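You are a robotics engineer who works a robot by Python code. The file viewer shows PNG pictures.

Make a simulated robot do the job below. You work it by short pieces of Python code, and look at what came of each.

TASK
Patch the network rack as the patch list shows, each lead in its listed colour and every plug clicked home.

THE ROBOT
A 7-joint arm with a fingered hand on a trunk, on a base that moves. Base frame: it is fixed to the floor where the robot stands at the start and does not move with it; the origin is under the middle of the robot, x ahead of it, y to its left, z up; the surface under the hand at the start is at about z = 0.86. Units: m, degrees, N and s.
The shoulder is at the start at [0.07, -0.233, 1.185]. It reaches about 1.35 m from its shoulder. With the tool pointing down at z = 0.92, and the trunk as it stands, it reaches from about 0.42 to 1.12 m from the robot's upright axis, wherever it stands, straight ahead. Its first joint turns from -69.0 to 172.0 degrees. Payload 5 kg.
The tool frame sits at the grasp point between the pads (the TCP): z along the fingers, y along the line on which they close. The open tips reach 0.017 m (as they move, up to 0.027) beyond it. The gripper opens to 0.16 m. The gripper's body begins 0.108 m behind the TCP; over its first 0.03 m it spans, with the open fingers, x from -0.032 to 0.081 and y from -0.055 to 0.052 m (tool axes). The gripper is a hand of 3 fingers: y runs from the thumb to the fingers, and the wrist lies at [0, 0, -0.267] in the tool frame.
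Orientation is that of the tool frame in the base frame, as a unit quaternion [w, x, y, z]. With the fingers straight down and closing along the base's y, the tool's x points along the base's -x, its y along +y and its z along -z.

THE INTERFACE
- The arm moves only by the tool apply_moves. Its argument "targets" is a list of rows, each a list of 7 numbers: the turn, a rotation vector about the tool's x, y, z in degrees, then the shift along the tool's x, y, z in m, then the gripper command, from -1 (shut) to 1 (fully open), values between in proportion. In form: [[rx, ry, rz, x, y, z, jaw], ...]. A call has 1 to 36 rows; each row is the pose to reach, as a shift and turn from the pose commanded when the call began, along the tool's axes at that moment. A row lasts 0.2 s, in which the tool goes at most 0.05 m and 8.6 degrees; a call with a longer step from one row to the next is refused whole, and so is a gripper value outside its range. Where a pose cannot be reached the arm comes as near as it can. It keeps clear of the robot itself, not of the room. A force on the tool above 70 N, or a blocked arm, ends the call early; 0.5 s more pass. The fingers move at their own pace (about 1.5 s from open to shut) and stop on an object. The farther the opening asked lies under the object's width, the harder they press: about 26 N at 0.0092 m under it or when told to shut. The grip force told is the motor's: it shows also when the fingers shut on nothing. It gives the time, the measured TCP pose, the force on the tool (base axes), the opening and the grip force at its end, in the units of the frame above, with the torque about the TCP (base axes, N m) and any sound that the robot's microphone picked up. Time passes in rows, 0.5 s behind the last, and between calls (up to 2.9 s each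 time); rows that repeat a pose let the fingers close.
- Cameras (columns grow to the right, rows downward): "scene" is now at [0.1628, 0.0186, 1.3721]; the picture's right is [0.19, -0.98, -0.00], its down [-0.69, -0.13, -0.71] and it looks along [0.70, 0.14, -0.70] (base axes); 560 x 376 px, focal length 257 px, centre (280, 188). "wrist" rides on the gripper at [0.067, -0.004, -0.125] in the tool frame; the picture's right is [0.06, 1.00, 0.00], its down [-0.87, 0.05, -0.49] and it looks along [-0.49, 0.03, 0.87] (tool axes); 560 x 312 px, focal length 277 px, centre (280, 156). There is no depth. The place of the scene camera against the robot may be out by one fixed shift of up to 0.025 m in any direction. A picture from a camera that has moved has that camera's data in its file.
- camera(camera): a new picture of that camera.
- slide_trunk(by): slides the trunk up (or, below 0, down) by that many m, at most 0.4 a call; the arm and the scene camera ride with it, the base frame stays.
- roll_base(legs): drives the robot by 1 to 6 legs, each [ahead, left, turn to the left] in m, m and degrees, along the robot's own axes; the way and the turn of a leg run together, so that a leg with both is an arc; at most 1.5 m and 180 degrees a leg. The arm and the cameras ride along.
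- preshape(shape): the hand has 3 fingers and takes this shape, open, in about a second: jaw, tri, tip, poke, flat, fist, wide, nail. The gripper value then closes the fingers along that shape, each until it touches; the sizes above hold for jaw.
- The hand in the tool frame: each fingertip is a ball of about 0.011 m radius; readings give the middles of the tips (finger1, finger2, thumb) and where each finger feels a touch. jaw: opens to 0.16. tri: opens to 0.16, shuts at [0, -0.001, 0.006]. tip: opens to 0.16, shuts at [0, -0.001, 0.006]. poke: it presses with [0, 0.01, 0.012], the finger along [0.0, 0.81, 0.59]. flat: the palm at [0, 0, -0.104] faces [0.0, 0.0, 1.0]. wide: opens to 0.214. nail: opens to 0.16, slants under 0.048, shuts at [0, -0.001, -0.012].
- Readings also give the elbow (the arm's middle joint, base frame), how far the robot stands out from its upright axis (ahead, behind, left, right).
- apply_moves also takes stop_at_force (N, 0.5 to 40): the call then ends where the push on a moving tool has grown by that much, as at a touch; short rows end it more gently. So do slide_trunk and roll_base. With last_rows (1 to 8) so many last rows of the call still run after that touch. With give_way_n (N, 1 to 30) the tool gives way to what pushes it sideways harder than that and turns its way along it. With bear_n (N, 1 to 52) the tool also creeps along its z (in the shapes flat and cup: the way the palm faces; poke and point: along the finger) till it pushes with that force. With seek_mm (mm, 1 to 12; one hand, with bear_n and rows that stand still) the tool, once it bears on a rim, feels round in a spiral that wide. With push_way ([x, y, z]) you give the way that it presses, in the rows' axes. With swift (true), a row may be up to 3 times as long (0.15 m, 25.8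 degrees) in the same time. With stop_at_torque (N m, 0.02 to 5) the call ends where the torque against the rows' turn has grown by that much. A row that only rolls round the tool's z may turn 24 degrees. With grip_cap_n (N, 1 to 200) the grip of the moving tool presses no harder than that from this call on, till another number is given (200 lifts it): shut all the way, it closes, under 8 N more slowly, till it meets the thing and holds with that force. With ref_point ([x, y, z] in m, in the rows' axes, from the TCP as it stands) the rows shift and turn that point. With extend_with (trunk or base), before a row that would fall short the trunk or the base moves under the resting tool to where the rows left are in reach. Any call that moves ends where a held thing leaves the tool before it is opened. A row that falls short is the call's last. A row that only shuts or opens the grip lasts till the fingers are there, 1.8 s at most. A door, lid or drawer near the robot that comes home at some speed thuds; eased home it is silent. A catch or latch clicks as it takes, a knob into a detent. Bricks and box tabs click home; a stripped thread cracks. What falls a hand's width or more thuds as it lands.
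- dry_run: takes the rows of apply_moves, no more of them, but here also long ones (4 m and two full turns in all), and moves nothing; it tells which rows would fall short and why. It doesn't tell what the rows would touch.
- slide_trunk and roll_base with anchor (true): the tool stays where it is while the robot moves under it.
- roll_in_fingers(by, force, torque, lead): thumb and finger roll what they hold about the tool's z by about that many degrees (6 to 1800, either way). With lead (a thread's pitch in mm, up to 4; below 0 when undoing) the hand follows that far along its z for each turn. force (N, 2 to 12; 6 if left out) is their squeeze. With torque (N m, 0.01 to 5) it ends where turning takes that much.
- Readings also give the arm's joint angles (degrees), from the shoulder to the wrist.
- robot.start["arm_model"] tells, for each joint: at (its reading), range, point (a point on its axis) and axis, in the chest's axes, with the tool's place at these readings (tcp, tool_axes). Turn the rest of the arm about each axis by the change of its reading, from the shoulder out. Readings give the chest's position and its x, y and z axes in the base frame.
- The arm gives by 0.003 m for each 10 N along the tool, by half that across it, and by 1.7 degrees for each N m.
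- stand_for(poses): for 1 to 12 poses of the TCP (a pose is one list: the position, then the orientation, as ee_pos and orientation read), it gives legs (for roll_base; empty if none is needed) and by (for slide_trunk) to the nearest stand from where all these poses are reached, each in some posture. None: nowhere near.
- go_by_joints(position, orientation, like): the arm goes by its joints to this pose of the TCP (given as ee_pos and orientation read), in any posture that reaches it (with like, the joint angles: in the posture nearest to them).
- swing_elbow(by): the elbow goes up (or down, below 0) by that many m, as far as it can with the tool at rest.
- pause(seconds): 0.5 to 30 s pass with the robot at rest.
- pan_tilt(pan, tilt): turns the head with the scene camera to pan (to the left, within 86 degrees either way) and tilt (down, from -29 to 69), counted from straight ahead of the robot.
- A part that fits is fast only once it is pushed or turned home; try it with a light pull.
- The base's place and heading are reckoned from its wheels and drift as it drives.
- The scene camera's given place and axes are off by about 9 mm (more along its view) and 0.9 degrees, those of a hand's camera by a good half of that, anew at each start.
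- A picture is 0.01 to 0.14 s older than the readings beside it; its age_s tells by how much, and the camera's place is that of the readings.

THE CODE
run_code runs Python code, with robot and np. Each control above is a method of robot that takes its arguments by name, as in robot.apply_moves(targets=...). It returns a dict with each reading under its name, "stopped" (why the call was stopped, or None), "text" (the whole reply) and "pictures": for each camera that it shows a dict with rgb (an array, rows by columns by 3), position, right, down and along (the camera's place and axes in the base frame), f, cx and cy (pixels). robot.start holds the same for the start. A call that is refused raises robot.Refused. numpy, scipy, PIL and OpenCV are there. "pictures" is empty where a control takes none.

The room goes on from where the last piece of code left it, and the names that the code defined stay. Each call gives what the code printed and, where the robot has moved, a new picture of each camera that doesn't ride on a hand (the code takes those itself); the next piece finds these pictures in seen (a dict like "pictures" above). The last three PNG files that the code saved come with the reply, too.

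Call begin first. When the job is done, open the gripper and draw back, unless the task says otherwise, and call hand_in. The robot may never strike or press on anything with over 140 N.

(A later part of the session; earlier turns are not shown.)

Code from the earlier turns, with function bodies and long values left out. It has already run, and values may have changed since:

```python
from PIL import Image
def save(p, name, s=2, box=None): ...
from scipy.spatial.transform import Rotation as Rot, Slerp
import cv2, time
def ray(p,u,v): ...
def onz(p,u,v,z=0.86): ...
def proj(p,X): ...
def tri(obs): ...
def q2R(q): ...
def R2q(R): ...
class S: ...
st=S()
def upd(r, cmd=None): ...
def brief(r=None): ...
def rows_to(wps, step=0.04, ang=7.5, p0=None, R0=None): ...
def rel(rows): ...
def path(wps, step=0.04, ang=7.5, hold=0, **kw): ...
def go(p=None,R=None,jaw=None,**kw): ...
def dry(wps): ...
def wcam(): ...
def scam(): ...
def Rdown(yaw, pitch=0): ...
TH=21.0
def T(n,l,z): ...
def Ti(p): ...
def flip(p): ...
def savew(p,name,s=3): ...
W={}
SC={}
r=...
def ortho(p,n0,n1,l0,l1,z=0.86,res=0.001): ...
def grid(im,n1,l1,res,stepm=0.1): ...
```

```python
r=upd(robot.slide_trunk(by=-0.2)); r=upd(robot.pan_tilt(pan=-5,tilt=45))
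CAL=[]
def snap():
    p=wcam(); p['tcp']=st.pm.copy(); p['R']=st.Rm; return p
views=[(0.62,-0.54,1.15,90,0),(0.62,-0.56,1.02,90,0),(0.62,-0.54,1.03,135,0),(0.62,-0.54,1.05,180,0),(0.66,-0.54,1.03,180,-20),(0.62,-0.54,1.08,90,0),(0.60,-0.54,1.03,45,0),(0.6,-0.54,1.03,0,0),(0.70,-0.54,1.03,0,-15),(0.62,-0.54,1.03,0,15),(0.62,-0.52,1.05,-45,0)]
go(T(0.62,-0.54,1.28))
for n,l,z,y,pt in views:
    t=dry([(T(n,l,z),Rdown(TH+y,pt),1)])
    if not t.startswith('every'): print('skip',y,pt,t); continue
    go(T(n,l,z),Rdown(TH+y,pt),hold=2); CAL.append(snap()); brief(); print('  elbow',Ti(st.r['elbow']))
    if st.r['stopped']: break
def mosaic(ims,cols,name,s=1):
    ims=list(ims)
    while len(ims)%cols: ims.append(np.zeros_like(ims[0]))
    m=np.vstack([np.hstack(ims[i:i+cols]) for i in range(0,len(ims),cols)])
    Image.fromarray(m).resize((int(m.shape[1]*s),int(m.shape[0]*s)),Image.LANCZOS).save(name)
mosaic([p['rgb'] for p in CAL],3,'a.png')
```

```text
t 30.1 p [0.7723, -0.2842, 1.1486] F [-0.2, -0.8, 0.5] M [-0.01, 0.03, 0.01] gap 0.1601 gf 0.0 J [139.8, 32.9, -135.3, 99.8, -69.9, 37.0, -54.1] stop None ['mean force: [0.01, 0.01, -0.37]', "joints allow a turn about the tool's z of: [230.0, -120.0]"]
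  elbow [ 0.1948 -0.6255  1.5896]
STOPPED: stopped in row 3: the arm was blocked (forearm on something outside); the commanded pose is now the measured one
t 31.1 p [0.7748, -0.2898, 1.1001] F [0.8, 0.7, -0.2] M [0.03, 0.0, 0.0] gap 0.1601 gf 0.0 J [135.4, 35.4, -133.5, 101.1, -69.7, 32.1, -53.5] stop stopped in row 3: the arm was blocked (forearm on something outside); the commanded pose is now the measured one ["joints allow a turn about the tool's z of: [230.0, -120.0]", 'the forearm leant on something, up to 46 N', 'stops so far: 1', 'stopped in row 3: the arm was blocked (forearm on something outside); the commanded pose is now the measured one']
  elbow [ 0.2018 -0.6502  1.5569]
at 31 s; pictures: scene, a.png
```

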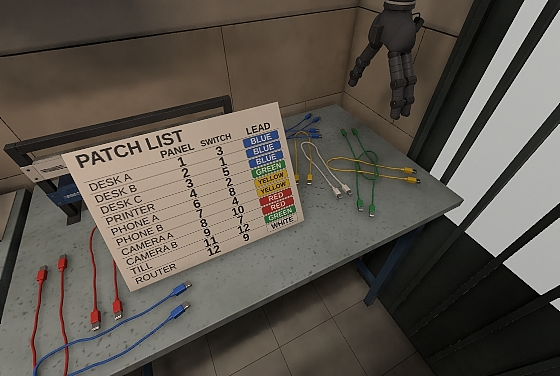

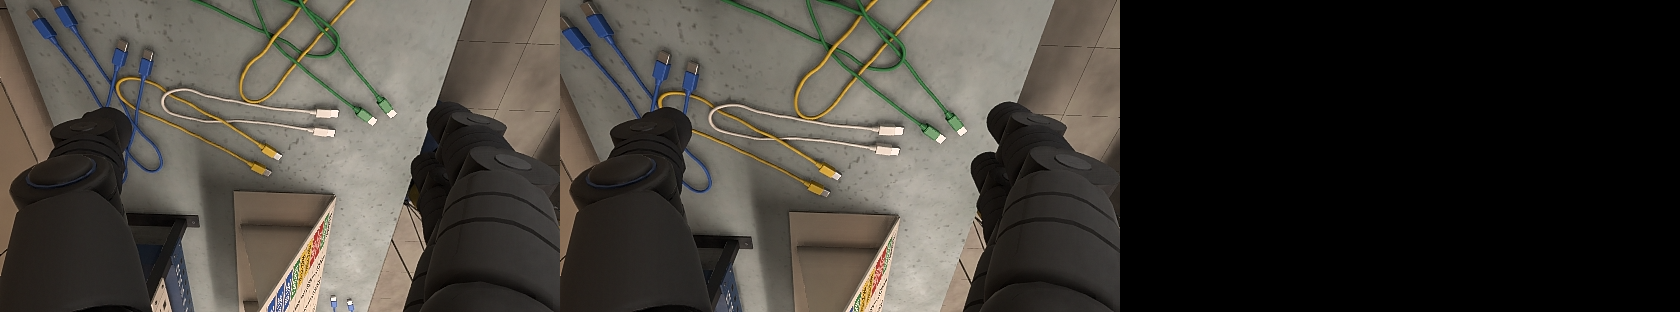

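```python
go(T(0.62,-0.53,1.16),step=0.02); brief(); print(Ti(st.r['elbow']))
go(T(0.62,-0.42,1.26),step=0.03); brief(); print(Ti(st.r['elbow']))
G={}
for pan,tilt in [(-45,0),(-80,10),(-45,40),(-80,50)]:
    r=upd(robot.pan_tilt(pan=pan,tilt=tilt)); G[(pan,tilt)]=scam()
mosaic([p['rgb'] for p in G.values()],2,'a.png',1.5)
r=upd(robot.pan_tilt(pan=-20,tilt=45)); print(r['text'])
```

```text
t 32.4 p [0.7682, -0.2735, 1.158] F [-0.2, 0.0, 0.4] M [-0.02, -0.01, 0.02] gap 0.1601 gf 0.1 J [138.7, 33.8, -131.4, 99.8, -73.5, 36.3, -54.3] stop None ["joints allow a turn about the tool's z of: [230.0, -120.0]", 'the forearm leant on something, up to 17 N', 'stops so far: 1']
[ 0.1928 -0.6311  1.5821]
t 33.8 p [0.7303, -0.1695, 1.2611] F [-0.2, -0.4, 0.0] M [-0.01, -0.01, 0.02] gap 0.1601 gf 0.1 J [145.6, 25.6, -128.3, 99.5, -74.1, 46.0, -47.6] stop None ["joints allow a turn about the tool's z of: [220.0, -130.0]", 'stops so far: 1']
[ 0.1991 -0.5551  1.6512]
clock: 41.2
ee_pos: [0.7299, -0.1692, 1.261]
orientation: [0.0, 0.824, -0.567, -0.001]
force: [-0.2, -0.8, 0.4]
moment: [0.01, 0.02, -0.02]
finger_gap: 0.1601
gripper_force: 0.0
shape: jaw
fingertips: [[0.0154, 0.0897, 0.0052], [-0.0159, 0.0894, 0.0064], [0.0, -0.092, 0.0052]]
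joint angles: [145.6, 25.6, -128.2, 99.5, -74.1, 46.1, -47.6]
elbow: [0.3848, -0.4469, 1.6512]
trunk travel left (down, up): [-0.625, 0.315]
robot x, y, heading: [0.0, -0.0023, -0.2]
stands out: [0.834, 0.28, 0.28, 0.551]
chest position: [0.0056, -0.0043, 1.2345]
chest axes: [[1.0, 0.0, -0.004], [0.0, 1.0, 0.0033], [0.004, -0.0033, 1.0]]
head pan, tilt: [-20.1, 45.0]
stops so far: 1
at 41 s; pictures: scene, a.png
```

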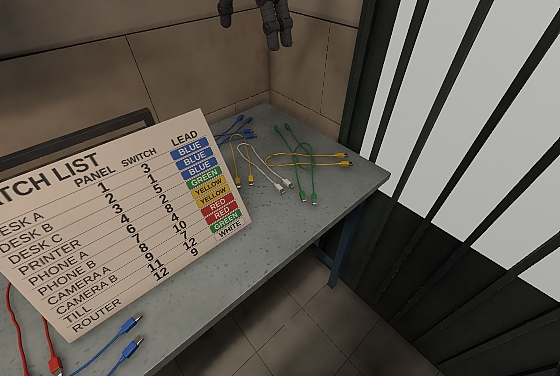

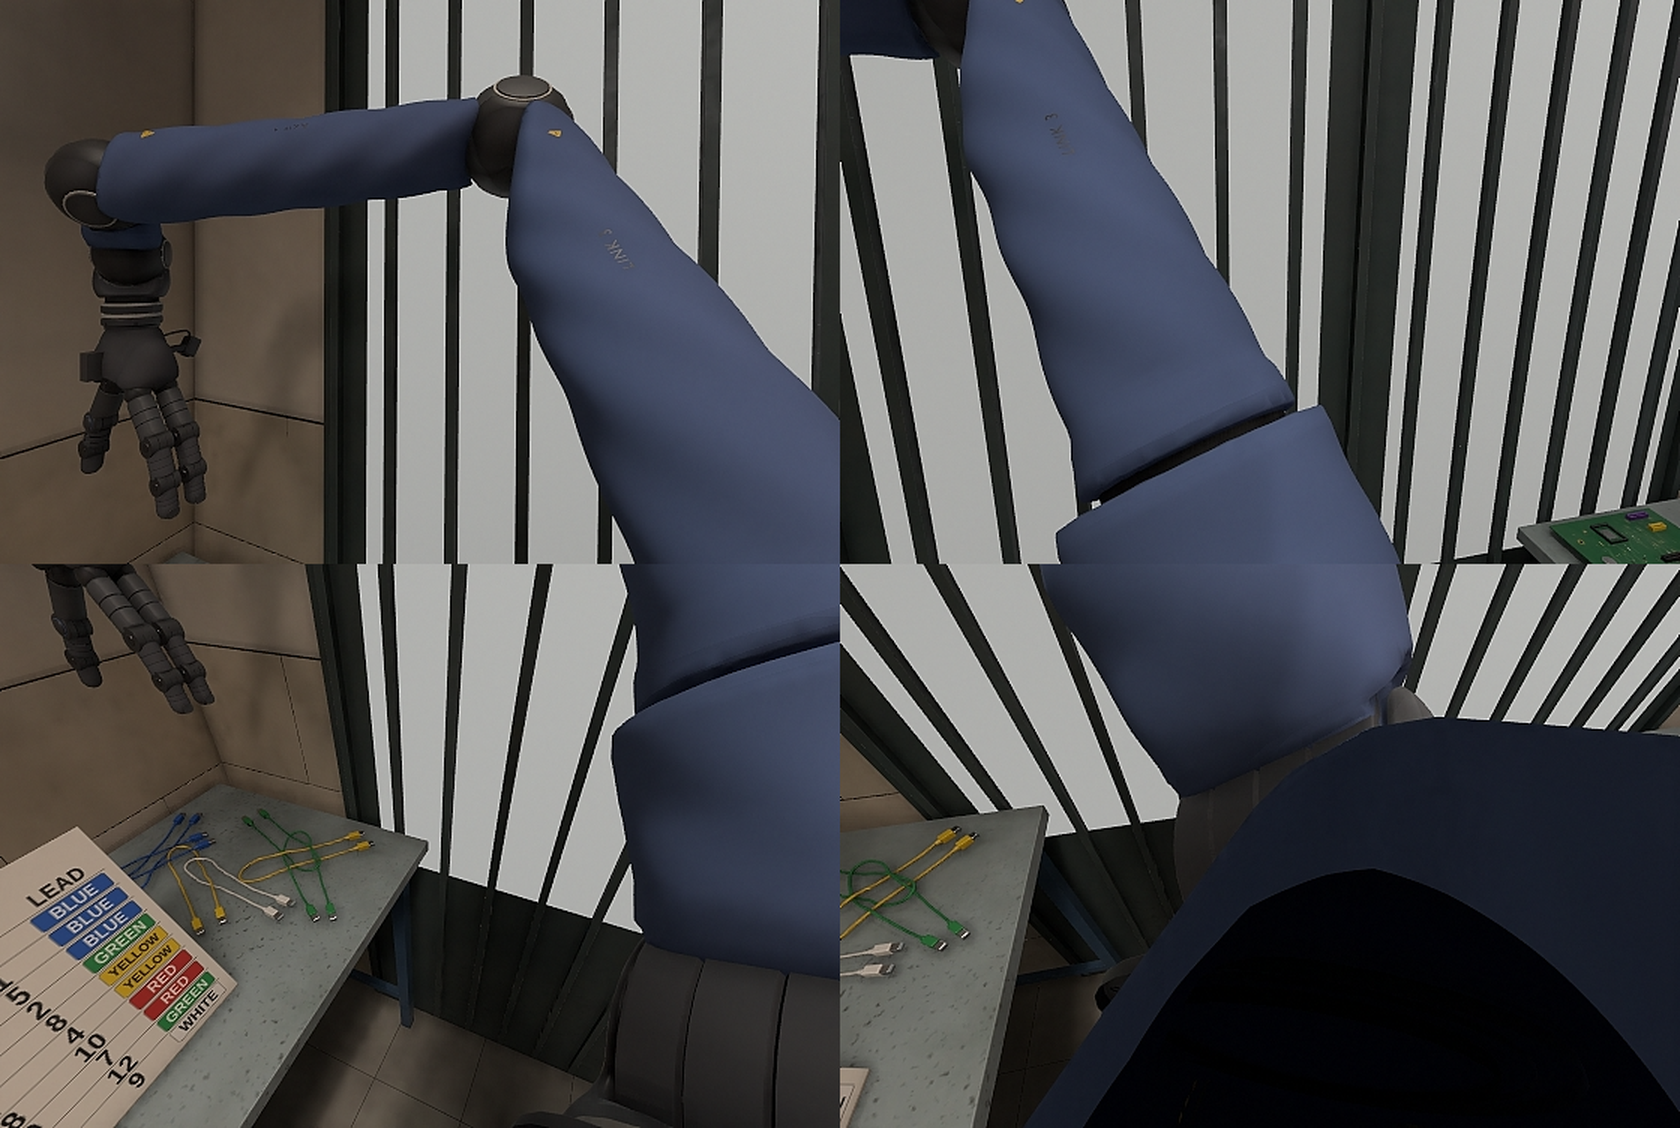

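```python
p=seen['scene']
for uv in [(345,283),(432,374),(390,330)]: print(Ti(onz(p,*uv,z=0.0)))
print(robot.dry_run(targets=[[0,0,0,0,0,0.01,1]]).keys())
G2={}
for pan,tilt in [(86,69),(86,35),(30,69),(-20,69)]:
    r=upd(robot.pan_tilt(pan=pan,tilt=tilt)); G2[(pan,tilt)]=scam()
mosaic([p['rgb'] for p in G2.values()],2,'a.png',1.5)
r=upd(robot.pan_tilt(pan=10,tilt=45))
```

```text
[ 0.3766 -0.7962  0.    ]
[-0.1528 -0.7571  0.    ]
[ 0.0729 -0.774   0.    ]
dict_keys(['stopped', 'text', 'every row is in reach', 'fingertips at the last pose, as now bent (base frame)', 'pictures'])
at 49 s; pictures: scene, a.png
```

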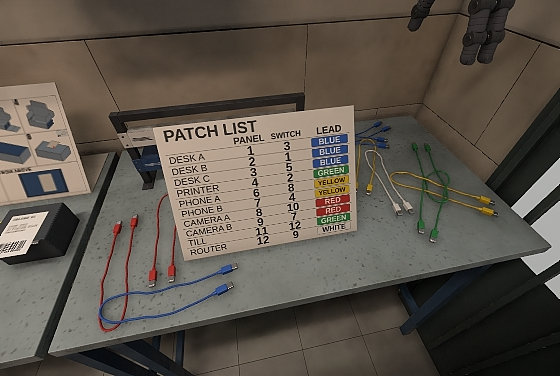

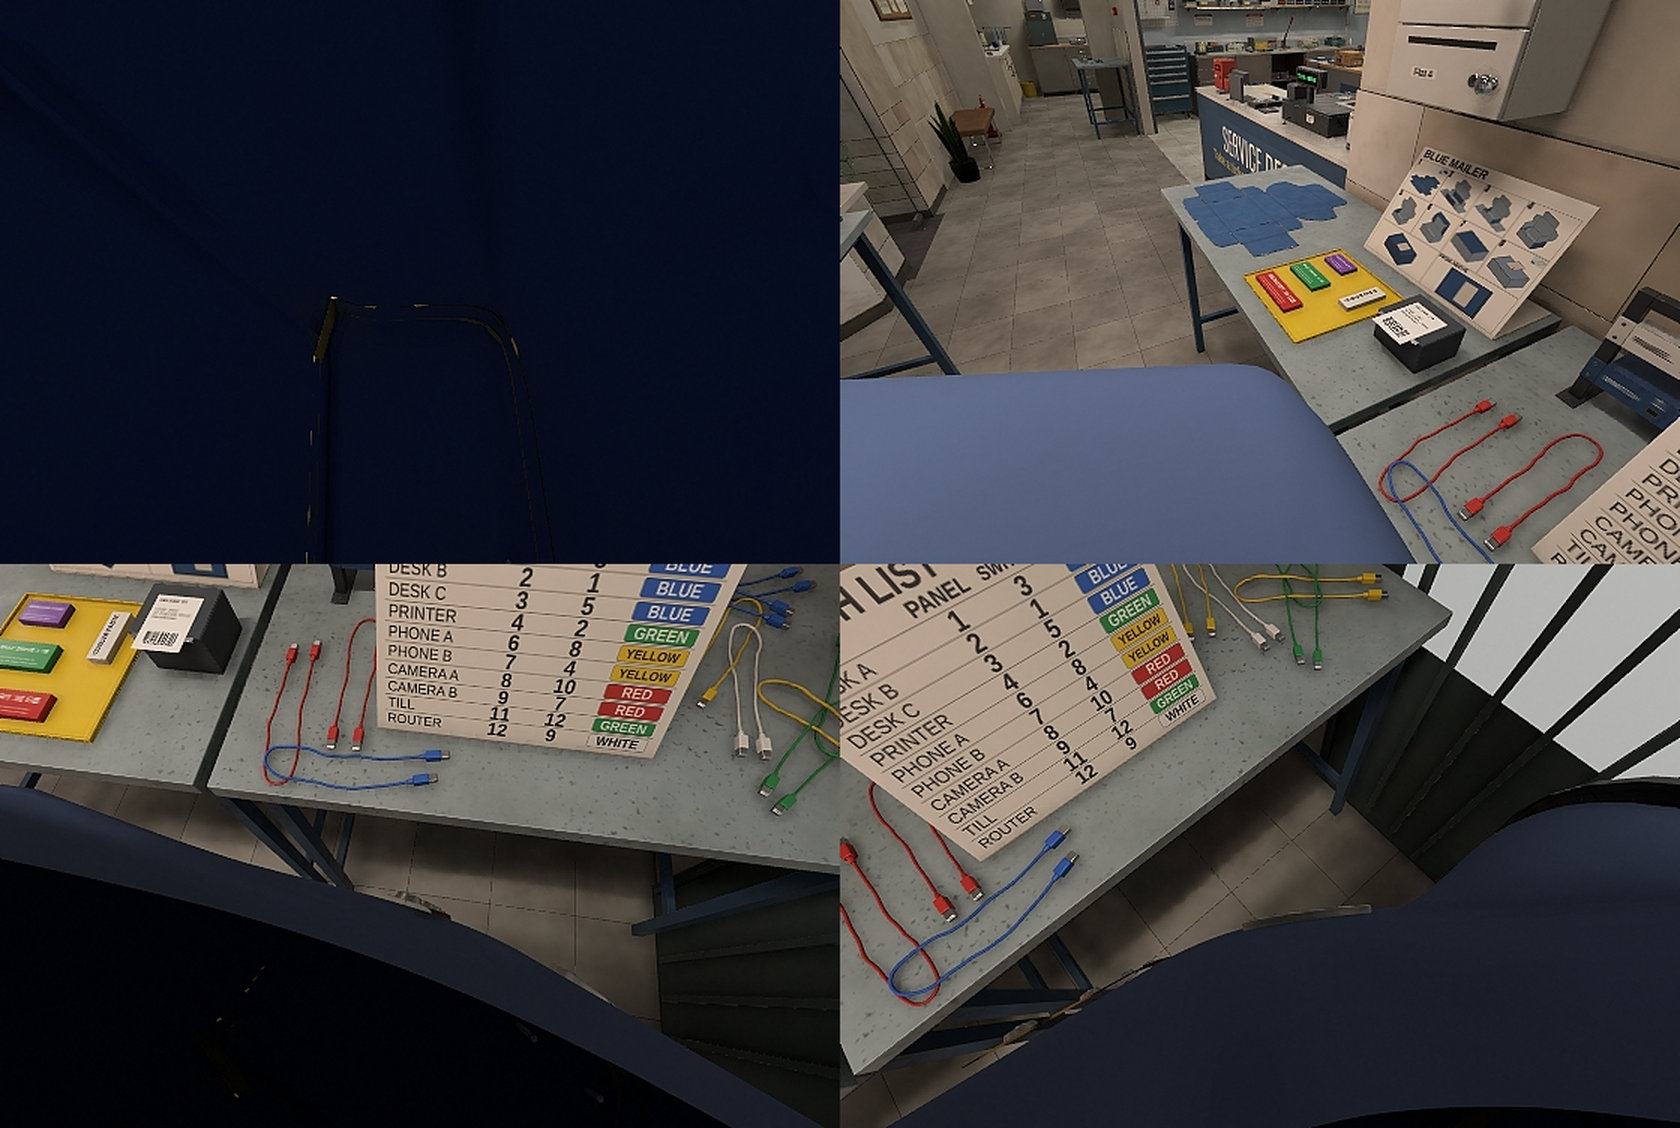

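```python
go(T(0.56,-0.40,1.28),Rdown(TH+60)); brief(); print(Ti(st.r['elbow']))
d=T(-0.03,0.18,0)
r=upd(robot.roll_base(legs=[[float(d[0]),float(d[1]),0],[0,0,21]])); brief(); print(r['robot x, y, heading'], Ti(st.p), Ti(r['elbow']))
r=upd(robot.pan_tilt(pan=-15,tilt=45))
```

```text
t 50.7 p [0.6655, -0.1739, 1.2791] F [0.6, -0.2, 1.5] M [-0.04, 0.0, 0.03] gap 0.1601 gf 0.1 J [149.9, 29.4, -125.8, 107.4, -74.9, 47.0, -13.0] stop None ["joints allow a turn about the tool's z of: [180.0, -160.0]", 'stops so far: 1']
[ 0.1493 -0.5727  1.6608]
t 53.4 p [0.5897, 0.2469, 1.2795] F [-0.6, -0.6, 1.2] M [0.02, 0.01, 0.02] gap 0.1601 gf 0.2 J [150.0, 29.4, -125.9, 107.4, -75.0, 47.1, -13.3] stop None ['stops so far: 1']
[-0.0889, 0.1567, 22.2] [0.639  0.0192 1.2795] [ 0.3233 -0.2976  1.6605]
at 55 s; pictures: scene
```

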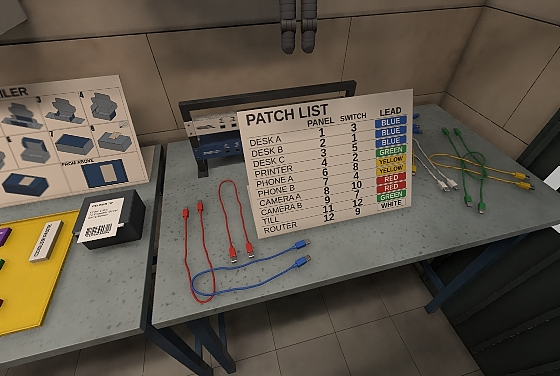

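```python
def safe(wps, step=0.04, ang=7.5, hold=2, **kw):
    # short chunks with an elbow watch
    rows=rows_to(wps,step,ang)
    while rows:
        el=Ti(st.r['elbow'])
        k=2 if el[1]<-0.5 else (4 if el[1]<-0.4 else 8)
        ch,rows=rows[:k],rows[k:]
        if not rows: ch=ch+[ch[-1]]*hold
        r=robot.apply_moves(targets=rel(ch),**kw); st.jaw=ch[-1][2]; upd(r,(ch[-1][0],ch[-1][1]))
        if r['stopped']: raise RuntimeError('STOPPED '+r['stopped'])
        e2=Ti(r['elbow'])
        if e2[1]<-0.585 and e2[1]<el[1]: raise RuntimeError('elbow near gate %s'%e2)
        if np.linalg.norm(st.pm-st.p)>0.012:
            d=st.pm-st.p; upd(r); raise RuntimeError('fell short %s\n%s'%(d,r['text']))
    return r
def sgo(p=None,R=None,jaw=None,**kw):
    return safe([(st.p if p is None else p, st.R if R is None else R, st.jaw if jaw is None else jaw)],**kw)
CAL=[]
views=[(0.58,0.27,1.25,0,0),(0.58,0.27,1.05,0,0),(0.55,0.27,1.02,0,15),(0.62,0.27,1.03,0,-15),(0.55,0.27,1.05,45,0),(0.55,0.27,1.05,90,0),(0.55,0.27,1.04,135,0),(0.55,0.27,1.05,180,0),(0.58,0.27,1.03,180,-20),(0.58,0.27,1.12,90,0),(0.58,0.27,1.1,0,0),(0.55,0.27,1.05,-45,0)]
for n,l,z,y,pt in views:
    t=dry([(T(n,l,z),Rdown(TH+y,pt),1)])
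    if not t.startswith('every'): print('skip',y,pt,t); continue
    sgo(T(n,l,z),Rdown(TH+y,pt)); CAL.append(snap()); print(st.r['joint angles'],'elbow',Ti(st.r['elbow']))
mosaic([p['rgb'] for p in CAL],3,'a.png')
```

```text
[141.2, 12.8, -108.6, 105.7, -69.9, 46.0, 94.0] elbow [ 0.4048 -0.1346  1.6621]
[127.3, 12.7, -112.4, 115.4, -62.4, 27.0, 103.2] elbow [ 0.4975 -0.1308  1.5584]
[129.0, 9.4, -112.1, 126.9, -62.6, 8.7, 116.1] elbow [ 0.4875 -0.0996  1.5755]
[122.9, 10.4, -116.9, 101.5, -63.4, 42.5, 91.4] elbow [ 0.5235 -0.1133  1.5241]
[131.6, 11.6, -115.2, 119.2, -56.5, 27.7, 62.8] elbow [ 0.4756 -0.1224  1.5909]
[134.9, 9.9, -119.1, 119.4, -51.1, 29.0, 19.3] elbow [ 0.4566 -0.106   1.616 ]
[137.3, 7.9, -123.4, 119.7, -45.5, 29.1, -24.3] elbow [ 0.4417 -0.0909  1.6337]
[141.2, 5.8, -127.0, 119.6, -40.3, 31.4, -68.2] elbow [ 0.416  -0.0699  1.6585]
[143.6, 1.0, -127.7, 126.9, -42.9, 8.2, -61.2] elbow [ 0.3991 -0.0225  1.6757]
[139.2, 10.5, -118.7, 113.8, -53.5, 37.0, 14.1] elbow [ 0.4237 -0.1153  1.6484]
[131.2, 13.1, -111.1, 113.9, -63.5, 31.9, 102.0] elbow [ 0.4756 -0.1375  1.5904]
[125.0, 13.7, -107.5, 118.5, -65.9, 25.5, 151.0] elbow [ 0.5077 -0.1397  1.5441]
at 81 s; pictures: scene, a.png
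```

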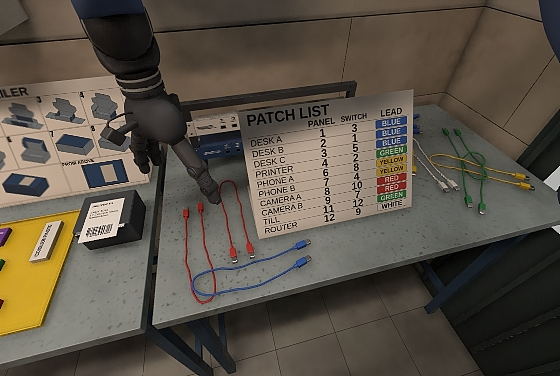

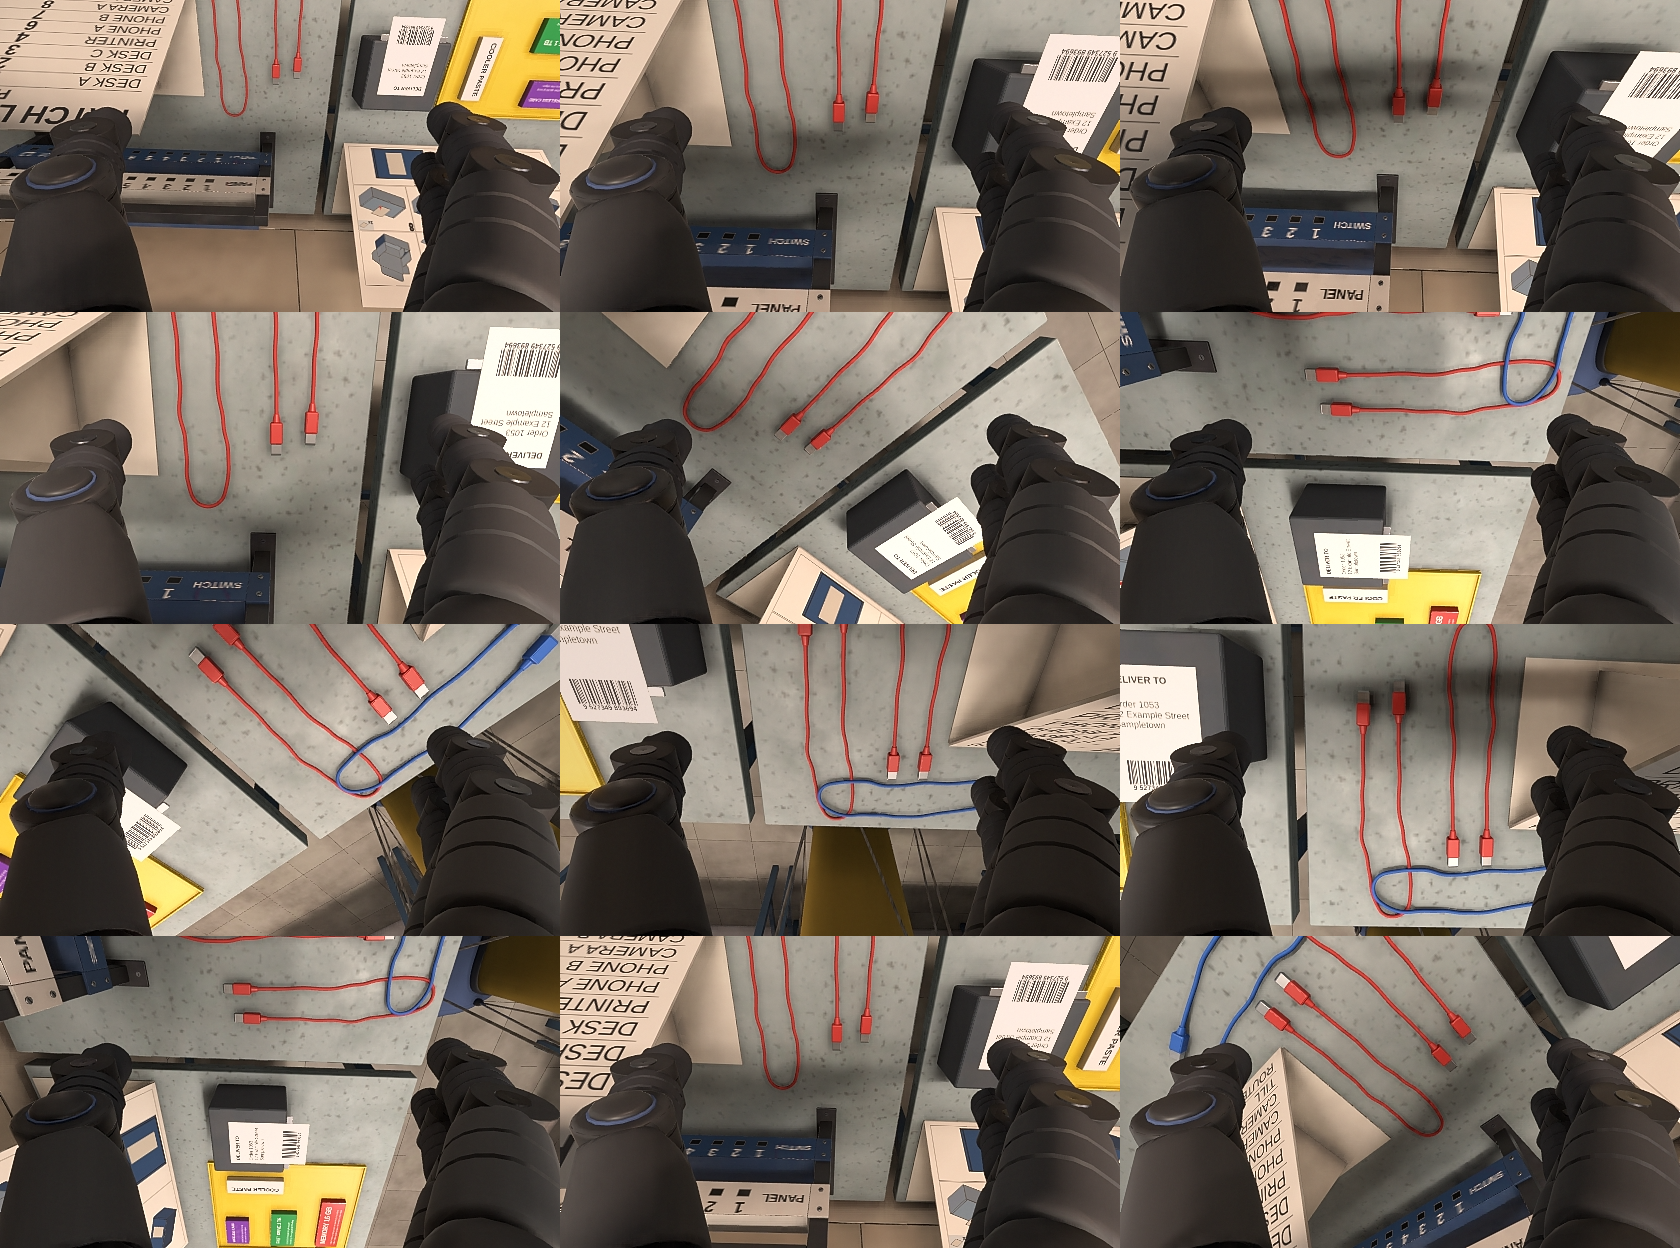

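```python
from scipy.optimize import least_squares
def corr(p,x):
    M=np.stack([p['right'],p['down'],p['along']],1)
    U,_,Vt=np.linalg.svd(M); M=U@Vt
    q=dict(p); q['position']=p['position']+M@x[:3]
    M2=M@Rot.from_rotvec(x[3:6]).as_matrix()
    q['right'],q['down'],q['along']=M2.T
    if len(x)>6: q['f']=p['f']*(1+x[6])
    return q
def onzv(p,uv,z):
    d=p['along']+np.outer((uv[:,0]-p['cx'])/p['f'],p['right'])+np.outer((uv[:,1]-p['cy'])/p['f'],p['down'])
    return p['position']+d*((z-p['position'][2])/d[:,2])[:,None]
def projv(p,X):
    d=np.asarray(X)-p['position']; w=d@p['along']
    return np.stack([p['cx']+p['f']*(d@p['right'])/w,p['cy']+p['f']*(d@p['down'])/w],-1)
def tablemask(im):
    f=cv2.GaussianBlur(im.astype('f4'),(0,0),1.0); R_,G_,B_=f[...,0],f[...,1],f[...,2]
    m=(G_>55)&(R_/ (G_+1)<1.06)&(R_/(G_+1)>0.85)&(B_/(G_+1)>0.8)&(B_/(G_+1)<1.02)
    return m
def matches(CAL,x,z0,srch,box=(0.38,0.98,0.0,0.36),res=0.001,hw=20):
    n0,n1,l0,l1=box; O=[]
    for p in CAL:
        q=corr(p,x); o=ortho(q,n0,n1,l0,l1,z0,res)
        mm=tablemask(p['rgb']); mm[100:,:150]=0; mm[95:,405:]=0
        qq=dict(q); qq['rgb']=(mm*255).astype('u1'); m=ortho(qq,n0,n1,l0,l1,z0,res)>200
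        m=cv2.erode(m.astype('u1'),np.ones((5,5)))>0
        g=np.log(o.astype('f4').mean(2)+5); mf=m.astype('f4')
        hp=(cv2.GaussianBlur(g*mf,(0,0),1.0)/(cv2.GaussianBlur(mf,(0,0),1.0)+1e-4)-cv2.GaussianBlur(g*mf,(0,0),5)/(cv2.GaussianBlur(mf,(0,0),5)+1e-4))*mf
        O.append((q,hp.astype('f4'),m))
    out=[]
    H,Wd=O[0][1].shape
    for i in range(len(O)):
        for j in range(i+1,len(O)):
            for y in range(hw+srch,H-hw-srch,25):
                for xx in range(hw+srch,Wd-hw-srch,25):
                    if O[i][2][y-hw:y+hw+1,xx-hw:xx+hw+1].mean()<0.7 or O[j][2][y-hw:y+hw+1,xx-hw:xx+hw+1].mean()<0.7: continue
                    c=cv2.matchTemplate(O[j][1][y-hw-srch:y+hw+srch+1,xx-hw-srch:xx+hw+srch+1],O[i][1][y-hw:y+hw+1,xx-hw:xx+hw+1],cv2.TM_CCOEFF_NORMED)
                    _,mx,_,(a,b)=cv2.minMaxLoc(c)
                    if mx<0.6 or min(a,b)==0 or max(a,b)==2*srch: continue
                    da=(c[b,a-1]-c[b,a+1])/(2*(c[b,a-1]-2*c[b,a]+c[b,a+1])); db=(c[b-1,a]-c[b+1,a])/(2*(c[b-1,a]-2*c[b,a]+c[b+1,a]))
                    Xi=T(n1-y*res,l1-xx*res,z0); Xj=T(n1-(y+b+db-srch)*res,l1-(xx+a+da-srch)*res,z0)
                    out.append((i,j,*proj(O[i][0],Xi),*proj(O[j][0],Xj)))
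    return np.array(out)
def fitcal(CAL,Mx,x0,z0,fitf=False):
    def res(v):
        x=v[1:]; Q=[corr(p,x) for p in CAL]; A=np.zeros((len(Mx),3)); B=A.copy()
        for k,q in enumerate(Q):
            m=Mx[:,0]==k; A[m]=onzv(q,Mx[m,2:4],v[0]); m=Mx[:,1]==k; B[m]=onzv(q,Mx[m,4:6],v[0])
        return ((A-B)[:,:2]*1000).ravel()
    s=least_squares(res,np.r_[z0,x0],loss='soft_l1',f_scale=0.7,x_scale=0.01)
    rr=res(s.x); print(len(Mx),'z0',s.x[0],'t mm',s.x[1:4]*1000,'rot deg',np.degrees(s.x[4:7]),s.x[7:],'med',np.median(abs(rr)),'rms',rr.std())
    return s.x[1:],s.x[0],rr.reshape(-1,2)
XC=np.zeros(6); Z0=0.86
for srch in (22,8,5):
    Mx=matches(CAL,XC,Z0,srch); XC,Z0,rr=fitcal(CAL,Mx,XC,Z0)
fitcal(CAL,Mx,np.r_[XC,0],Z0)
for k in range(len(CAL)):
    e=np.vstack([rr[Mx[:,0]==k],-rr[Mx[:,1]==k]]); print(k,len(e),np.median(e,0) if len(e) else None)
```

```text
1298 z0 0.8555955527920605 t mm [ 2.9997  1.6083 -2.3765] rot deg [-0.0839 -0.4982  0.7432] [] med 0.6888743692624322 rms 1.2899941989966168
1767 z0 0.8557108158463537 t mm [ 2.7556  1.4497 -2.1765] rot deg [-0.0901 -0.4137  0.5642] [] med 0.7154119829567152 rms 1.0633830433520934
1856 z0 0.8556394052689992 t mm [ 2.7811  1.4527 -2.2916] rot deg [-0.0959 -0.4166  0.5845] [] med 0.7038131366803035 rms 1.068008645804415
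1856 z0 0.8556384164749684 t mm [ 2.7813  1.4565 -2.3115] rot deg [-0.0951 -0.4166  0.5845] [0.0001] med 0.7039497267012085 rms 1.067946184974258
0 405 [0.3447 0.376 ]
1 384 [ 0.791 -0.524]
2 334 [0.0584 0.3489]
3 376 [0.0487 0.6887]
4 371 [ 0.6695 -0.4654]
5 315 [-0.26    1.6294]
6 144 [ 0.0953 -1.7071]
7 103 [-0.581  -1.4407]
8 192 [-0.0847  0.2333]
9 351 [-0.2935 -2.0624]
10 416 [-0.7455 -0.4699]
11 321 [-1.6685  0.4965]
at 81 s; pictures: none, as the robot has not moved
```

```python
def snap():
    p=corr(wcam(),XC); p['tcp']=st.pm.copy(); p['R']=st.Rm; return p
CC=[corr(p,XC) for p in CAL]
sgo(T(0.55,0.27,1.24),Rdown(TH))
sgo(T(0.58,0.0,1.24),Rdown(TH)); W['c']=snap()
sgo(T(0.66,-0.1,1.26),Rdown(TH)); W['d']=snap()
sgo(T(0.60,-0.25,1.24),Rdown(TH)); W['e']=snap(); print(Ti(st.r['elbow']))
for k in 'cde': save(W[k],k+'.png',3)
r=upd(robot.pan_tilt(pan=-5,tilt=10))
```

```text
[ 0.2113 -0.4516  1.5931]
at 90 s; pictures: scene, c.png, d.png, e.png
```

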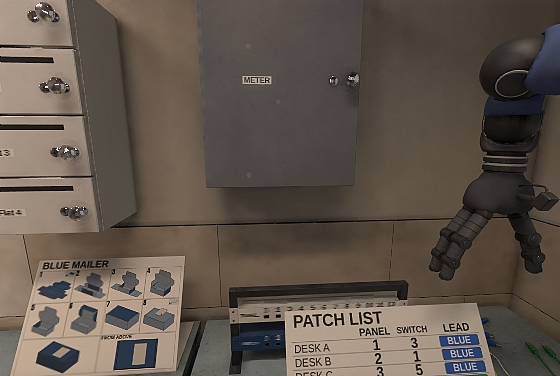

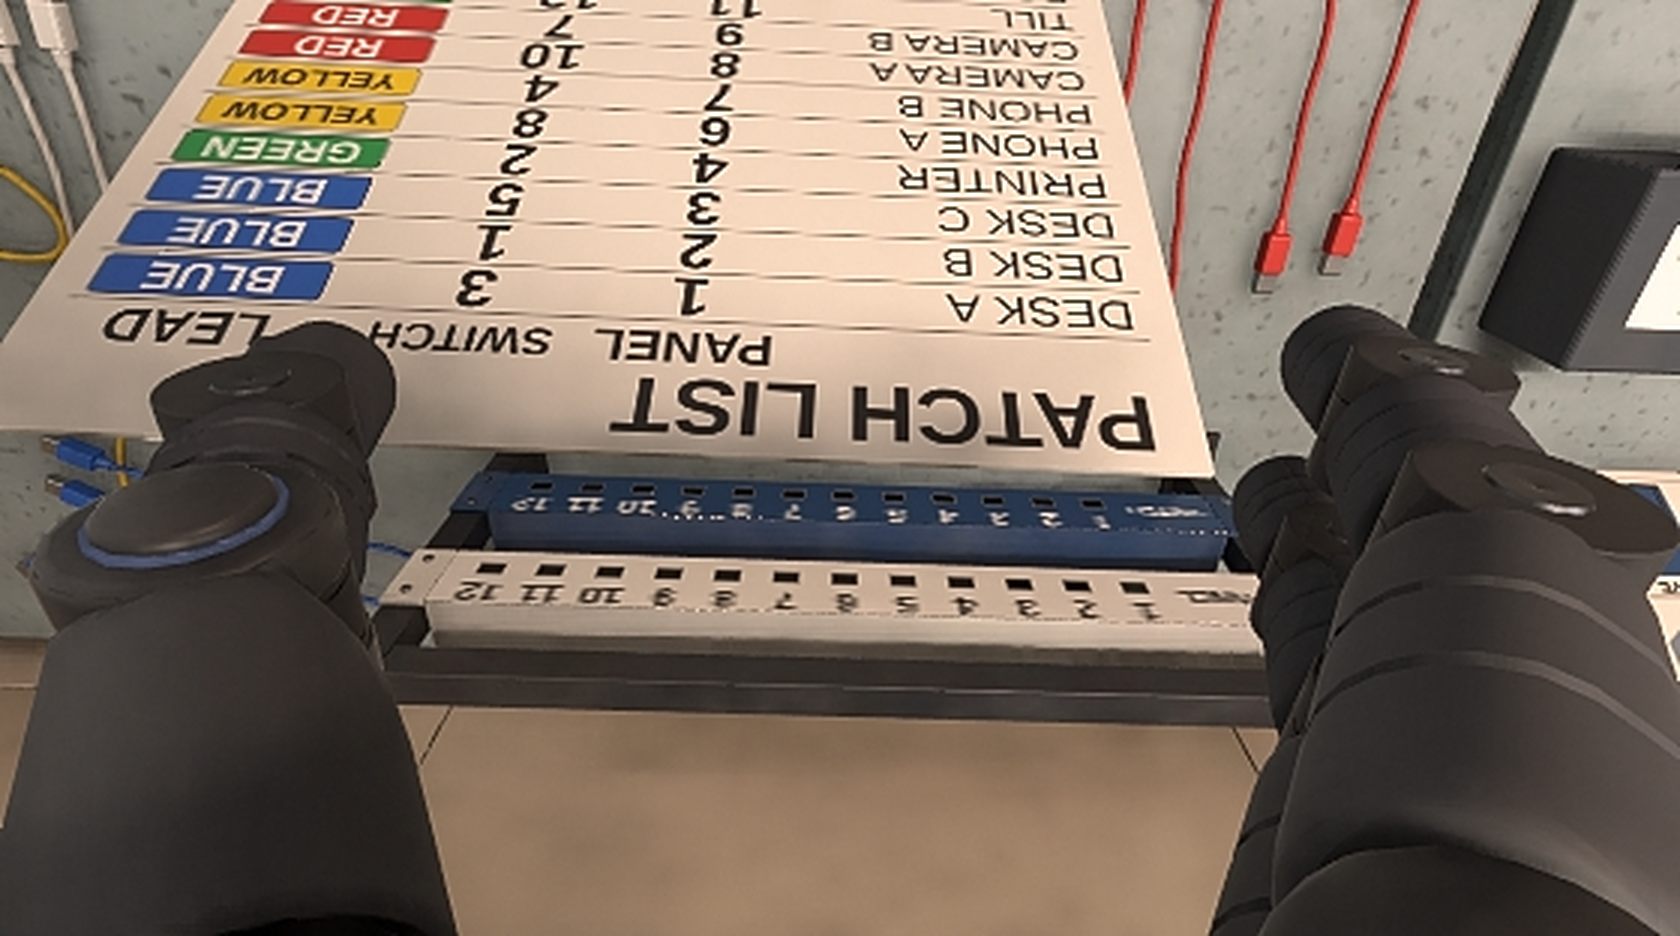

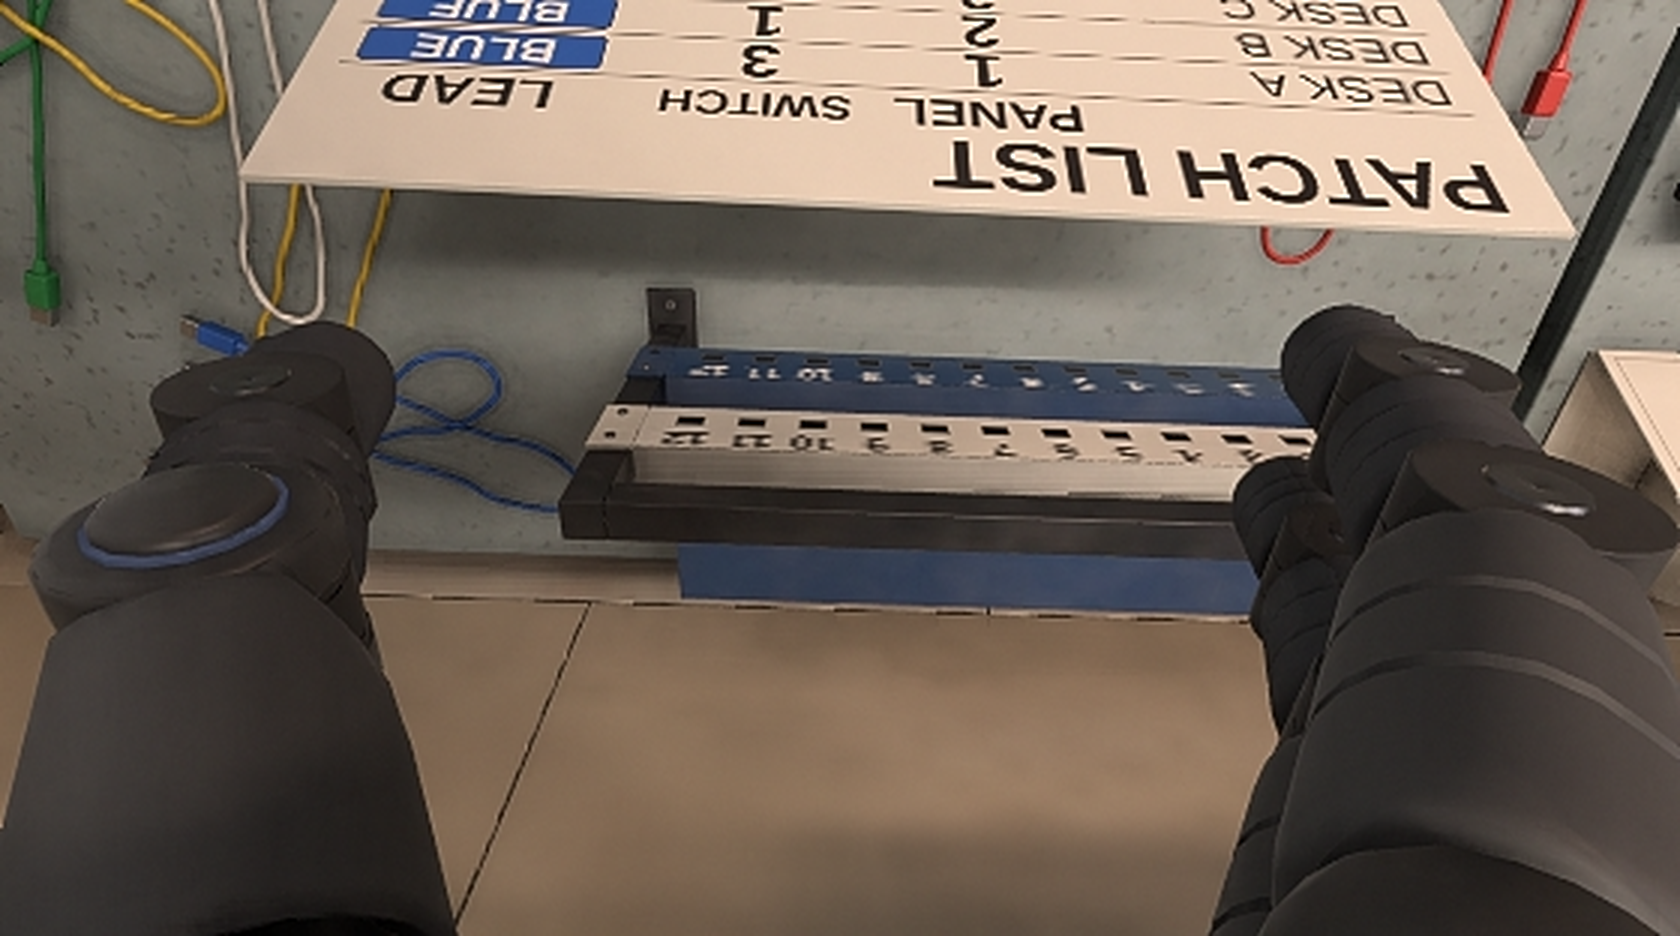

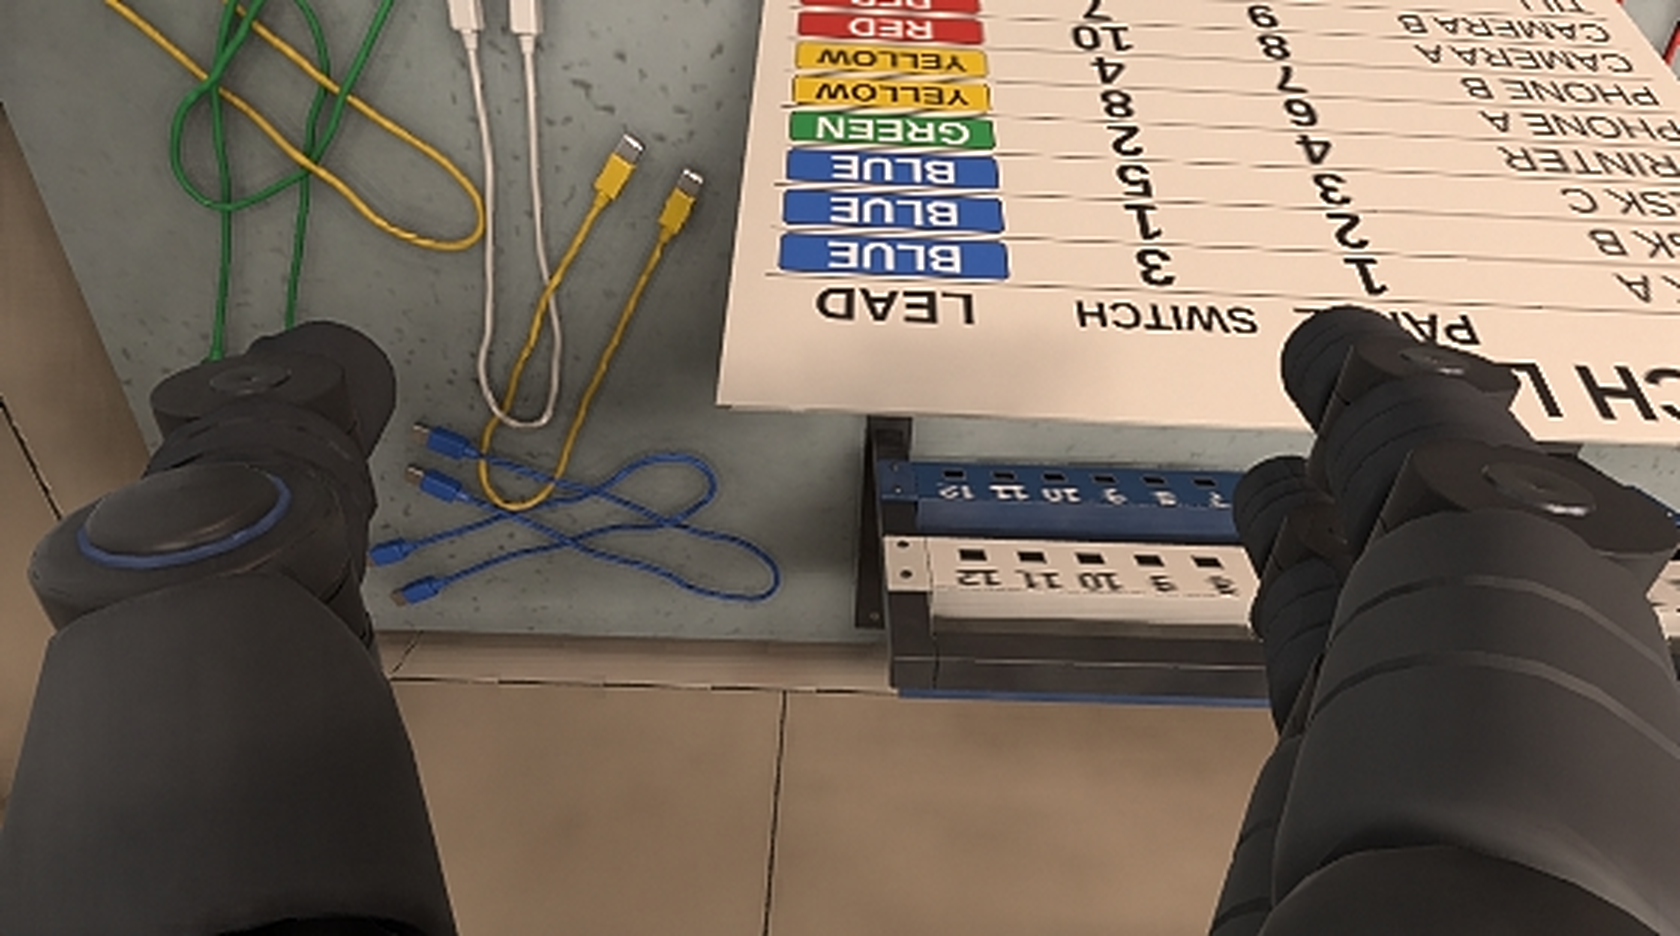

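```python
def t3(name,obs):
    X,e=tri([(W[k],u/3,v/3) for k,u,v in obs]); print(name,Ti(X),[list(map(float,a)) for a in e]); return X
sTL=t3('signTL',[('c',1214,474),('d',1576,234)])
sTR=t3('signTR',[('d',241,176),('e',717,403)])
t3('P12',[('c',491,568),('d',690,421),('e',972,554)])
t3('P8',[('c',727,575),('d',934,428),('e',1208,562)])
t3('P2',[('c',1076,586),('d',1296,441)])
t3('S12',[('c',540,486),('d',713,358),('e',954,473)])
t3('S7',[('c',793,494),('d',973,366),('e',1204,482)])
t3('rackTR',[('d',561,534),('e',893,686)])
print('sign bottom', Ti(onz(CC[7],950-560,745-624,Z0)), Ti(onz(CC[8],1525-1120,658-624,Z0)), Ti(onz(CC[8],1507-1120,828-624,Z0)), Ti(onz(CC[3],158,475-312,Z0)))
p=seen['scene']
for uv in [(354,186),(207,187),(352,80)]:
    o,d=ray(p,*uv); o2,d2=ray(G[(-45,0)],0,0)
    for n in (0.86,0.9,0.94):
        oo,dd=Ti(o),Ti(d); print(uv,n,oo+dd*(n-oo[0])/dd[0])
```

```text
signTL [0.6477 0.1388 1.1143] [[0.1, 0.1], [-0.1, -0.1]]
signTR [ 0.6511 -0.284   1.1193] [[-0.6, 1.2], [0.6, -1.2]]
P12 [ 0.7833 -0.1686  1.0087] [[0.0, 0.8], [-0.2, 0.2], [0.1, -1.0]]
P8 [ 0.7813 -0.0445  1.0089] [[-0.2, 0.8], [0.2, 0.4], [-0.1, -1.2]]
P2 [0.7812 0.1439 1.0039] [[0.1, 0.1], [-0.1, -0.1]]
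S12 [ 0.7825 -0.1684  0.9255] [[0.2, 0.8], [-0.3, -0.1], [0.1, -0.7]]
S7 [ 0.7815 -0.0133  0.9231] [[0.1, 0.7], [-0.2, 0.3], [0.2, -0.9]]
rackTR [ 0.8009 -0.2124  1.0892] [[-0.5, 1.0], [0.4, -1.0]]
sign bottom [0.4898 0.1286 0.8556] [0.6842 0.1352 0.8556] [0.4911 0.1334 0.8556] [0.6842 0.1339 0.8556]
(354, 186) 0.86 [ 0.86   -0.0916  1.3695]
(354, 186) 0.9 [ 0.9    -0.1061  1.3624]
(354, 186) 0.94 [ 0.94   -0.1206  1.3552]
(207, 187) 0.86 [0.86   0.3198 1.3732]
(207, 187) 0.9 [0.9    0.3286 1.3663]
(207, 187) 0.94 [0.94   0.3374 1.3594]
(352, 80) 0.86 [ 0.86   -0.0726  1.654 ]
(352, 80) 0.9 [ 0.9    -0.0861  1.663 ]
(352, 80) 0.94 [ 0.94   -0.0995  1.6721]
at 90 s; pictures: none, as the robot has not moved
```

```python
pA=seen['scene']
X,e=tri([(pA,354,186),(SC[-15],77,14)]); print(Ti(X),e)
r=upd(robot.slide_trunk(by=-0.25,anchor=True)); brief(); print(Ti(r['elbow']))
pB=scam()
save(pA,'a.png',2.5); save(pB,'b.png',2.5)
```

```text
[ 0.8627 -0.0925  1.3692] [array([-0., -0.]), array([0.1, 0.1])]
t 91.4 p [0.6497, -0.018, 1.2395] F [-0.6, -0.8, 0.0] M [-0.01, 0.01, -0.01] gap 0.1601 gf 0.1 J [163.2, 45.6, -146.1, 108.7, -83.7, 42.5, 42.3] stop None ['out of reach, approached as far as the arm can: row 1', 'stops so far: 1']
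[ 0.2003 -0.4354  1.5891]
at 91 s; pictures: scene, a.png, b.png
```

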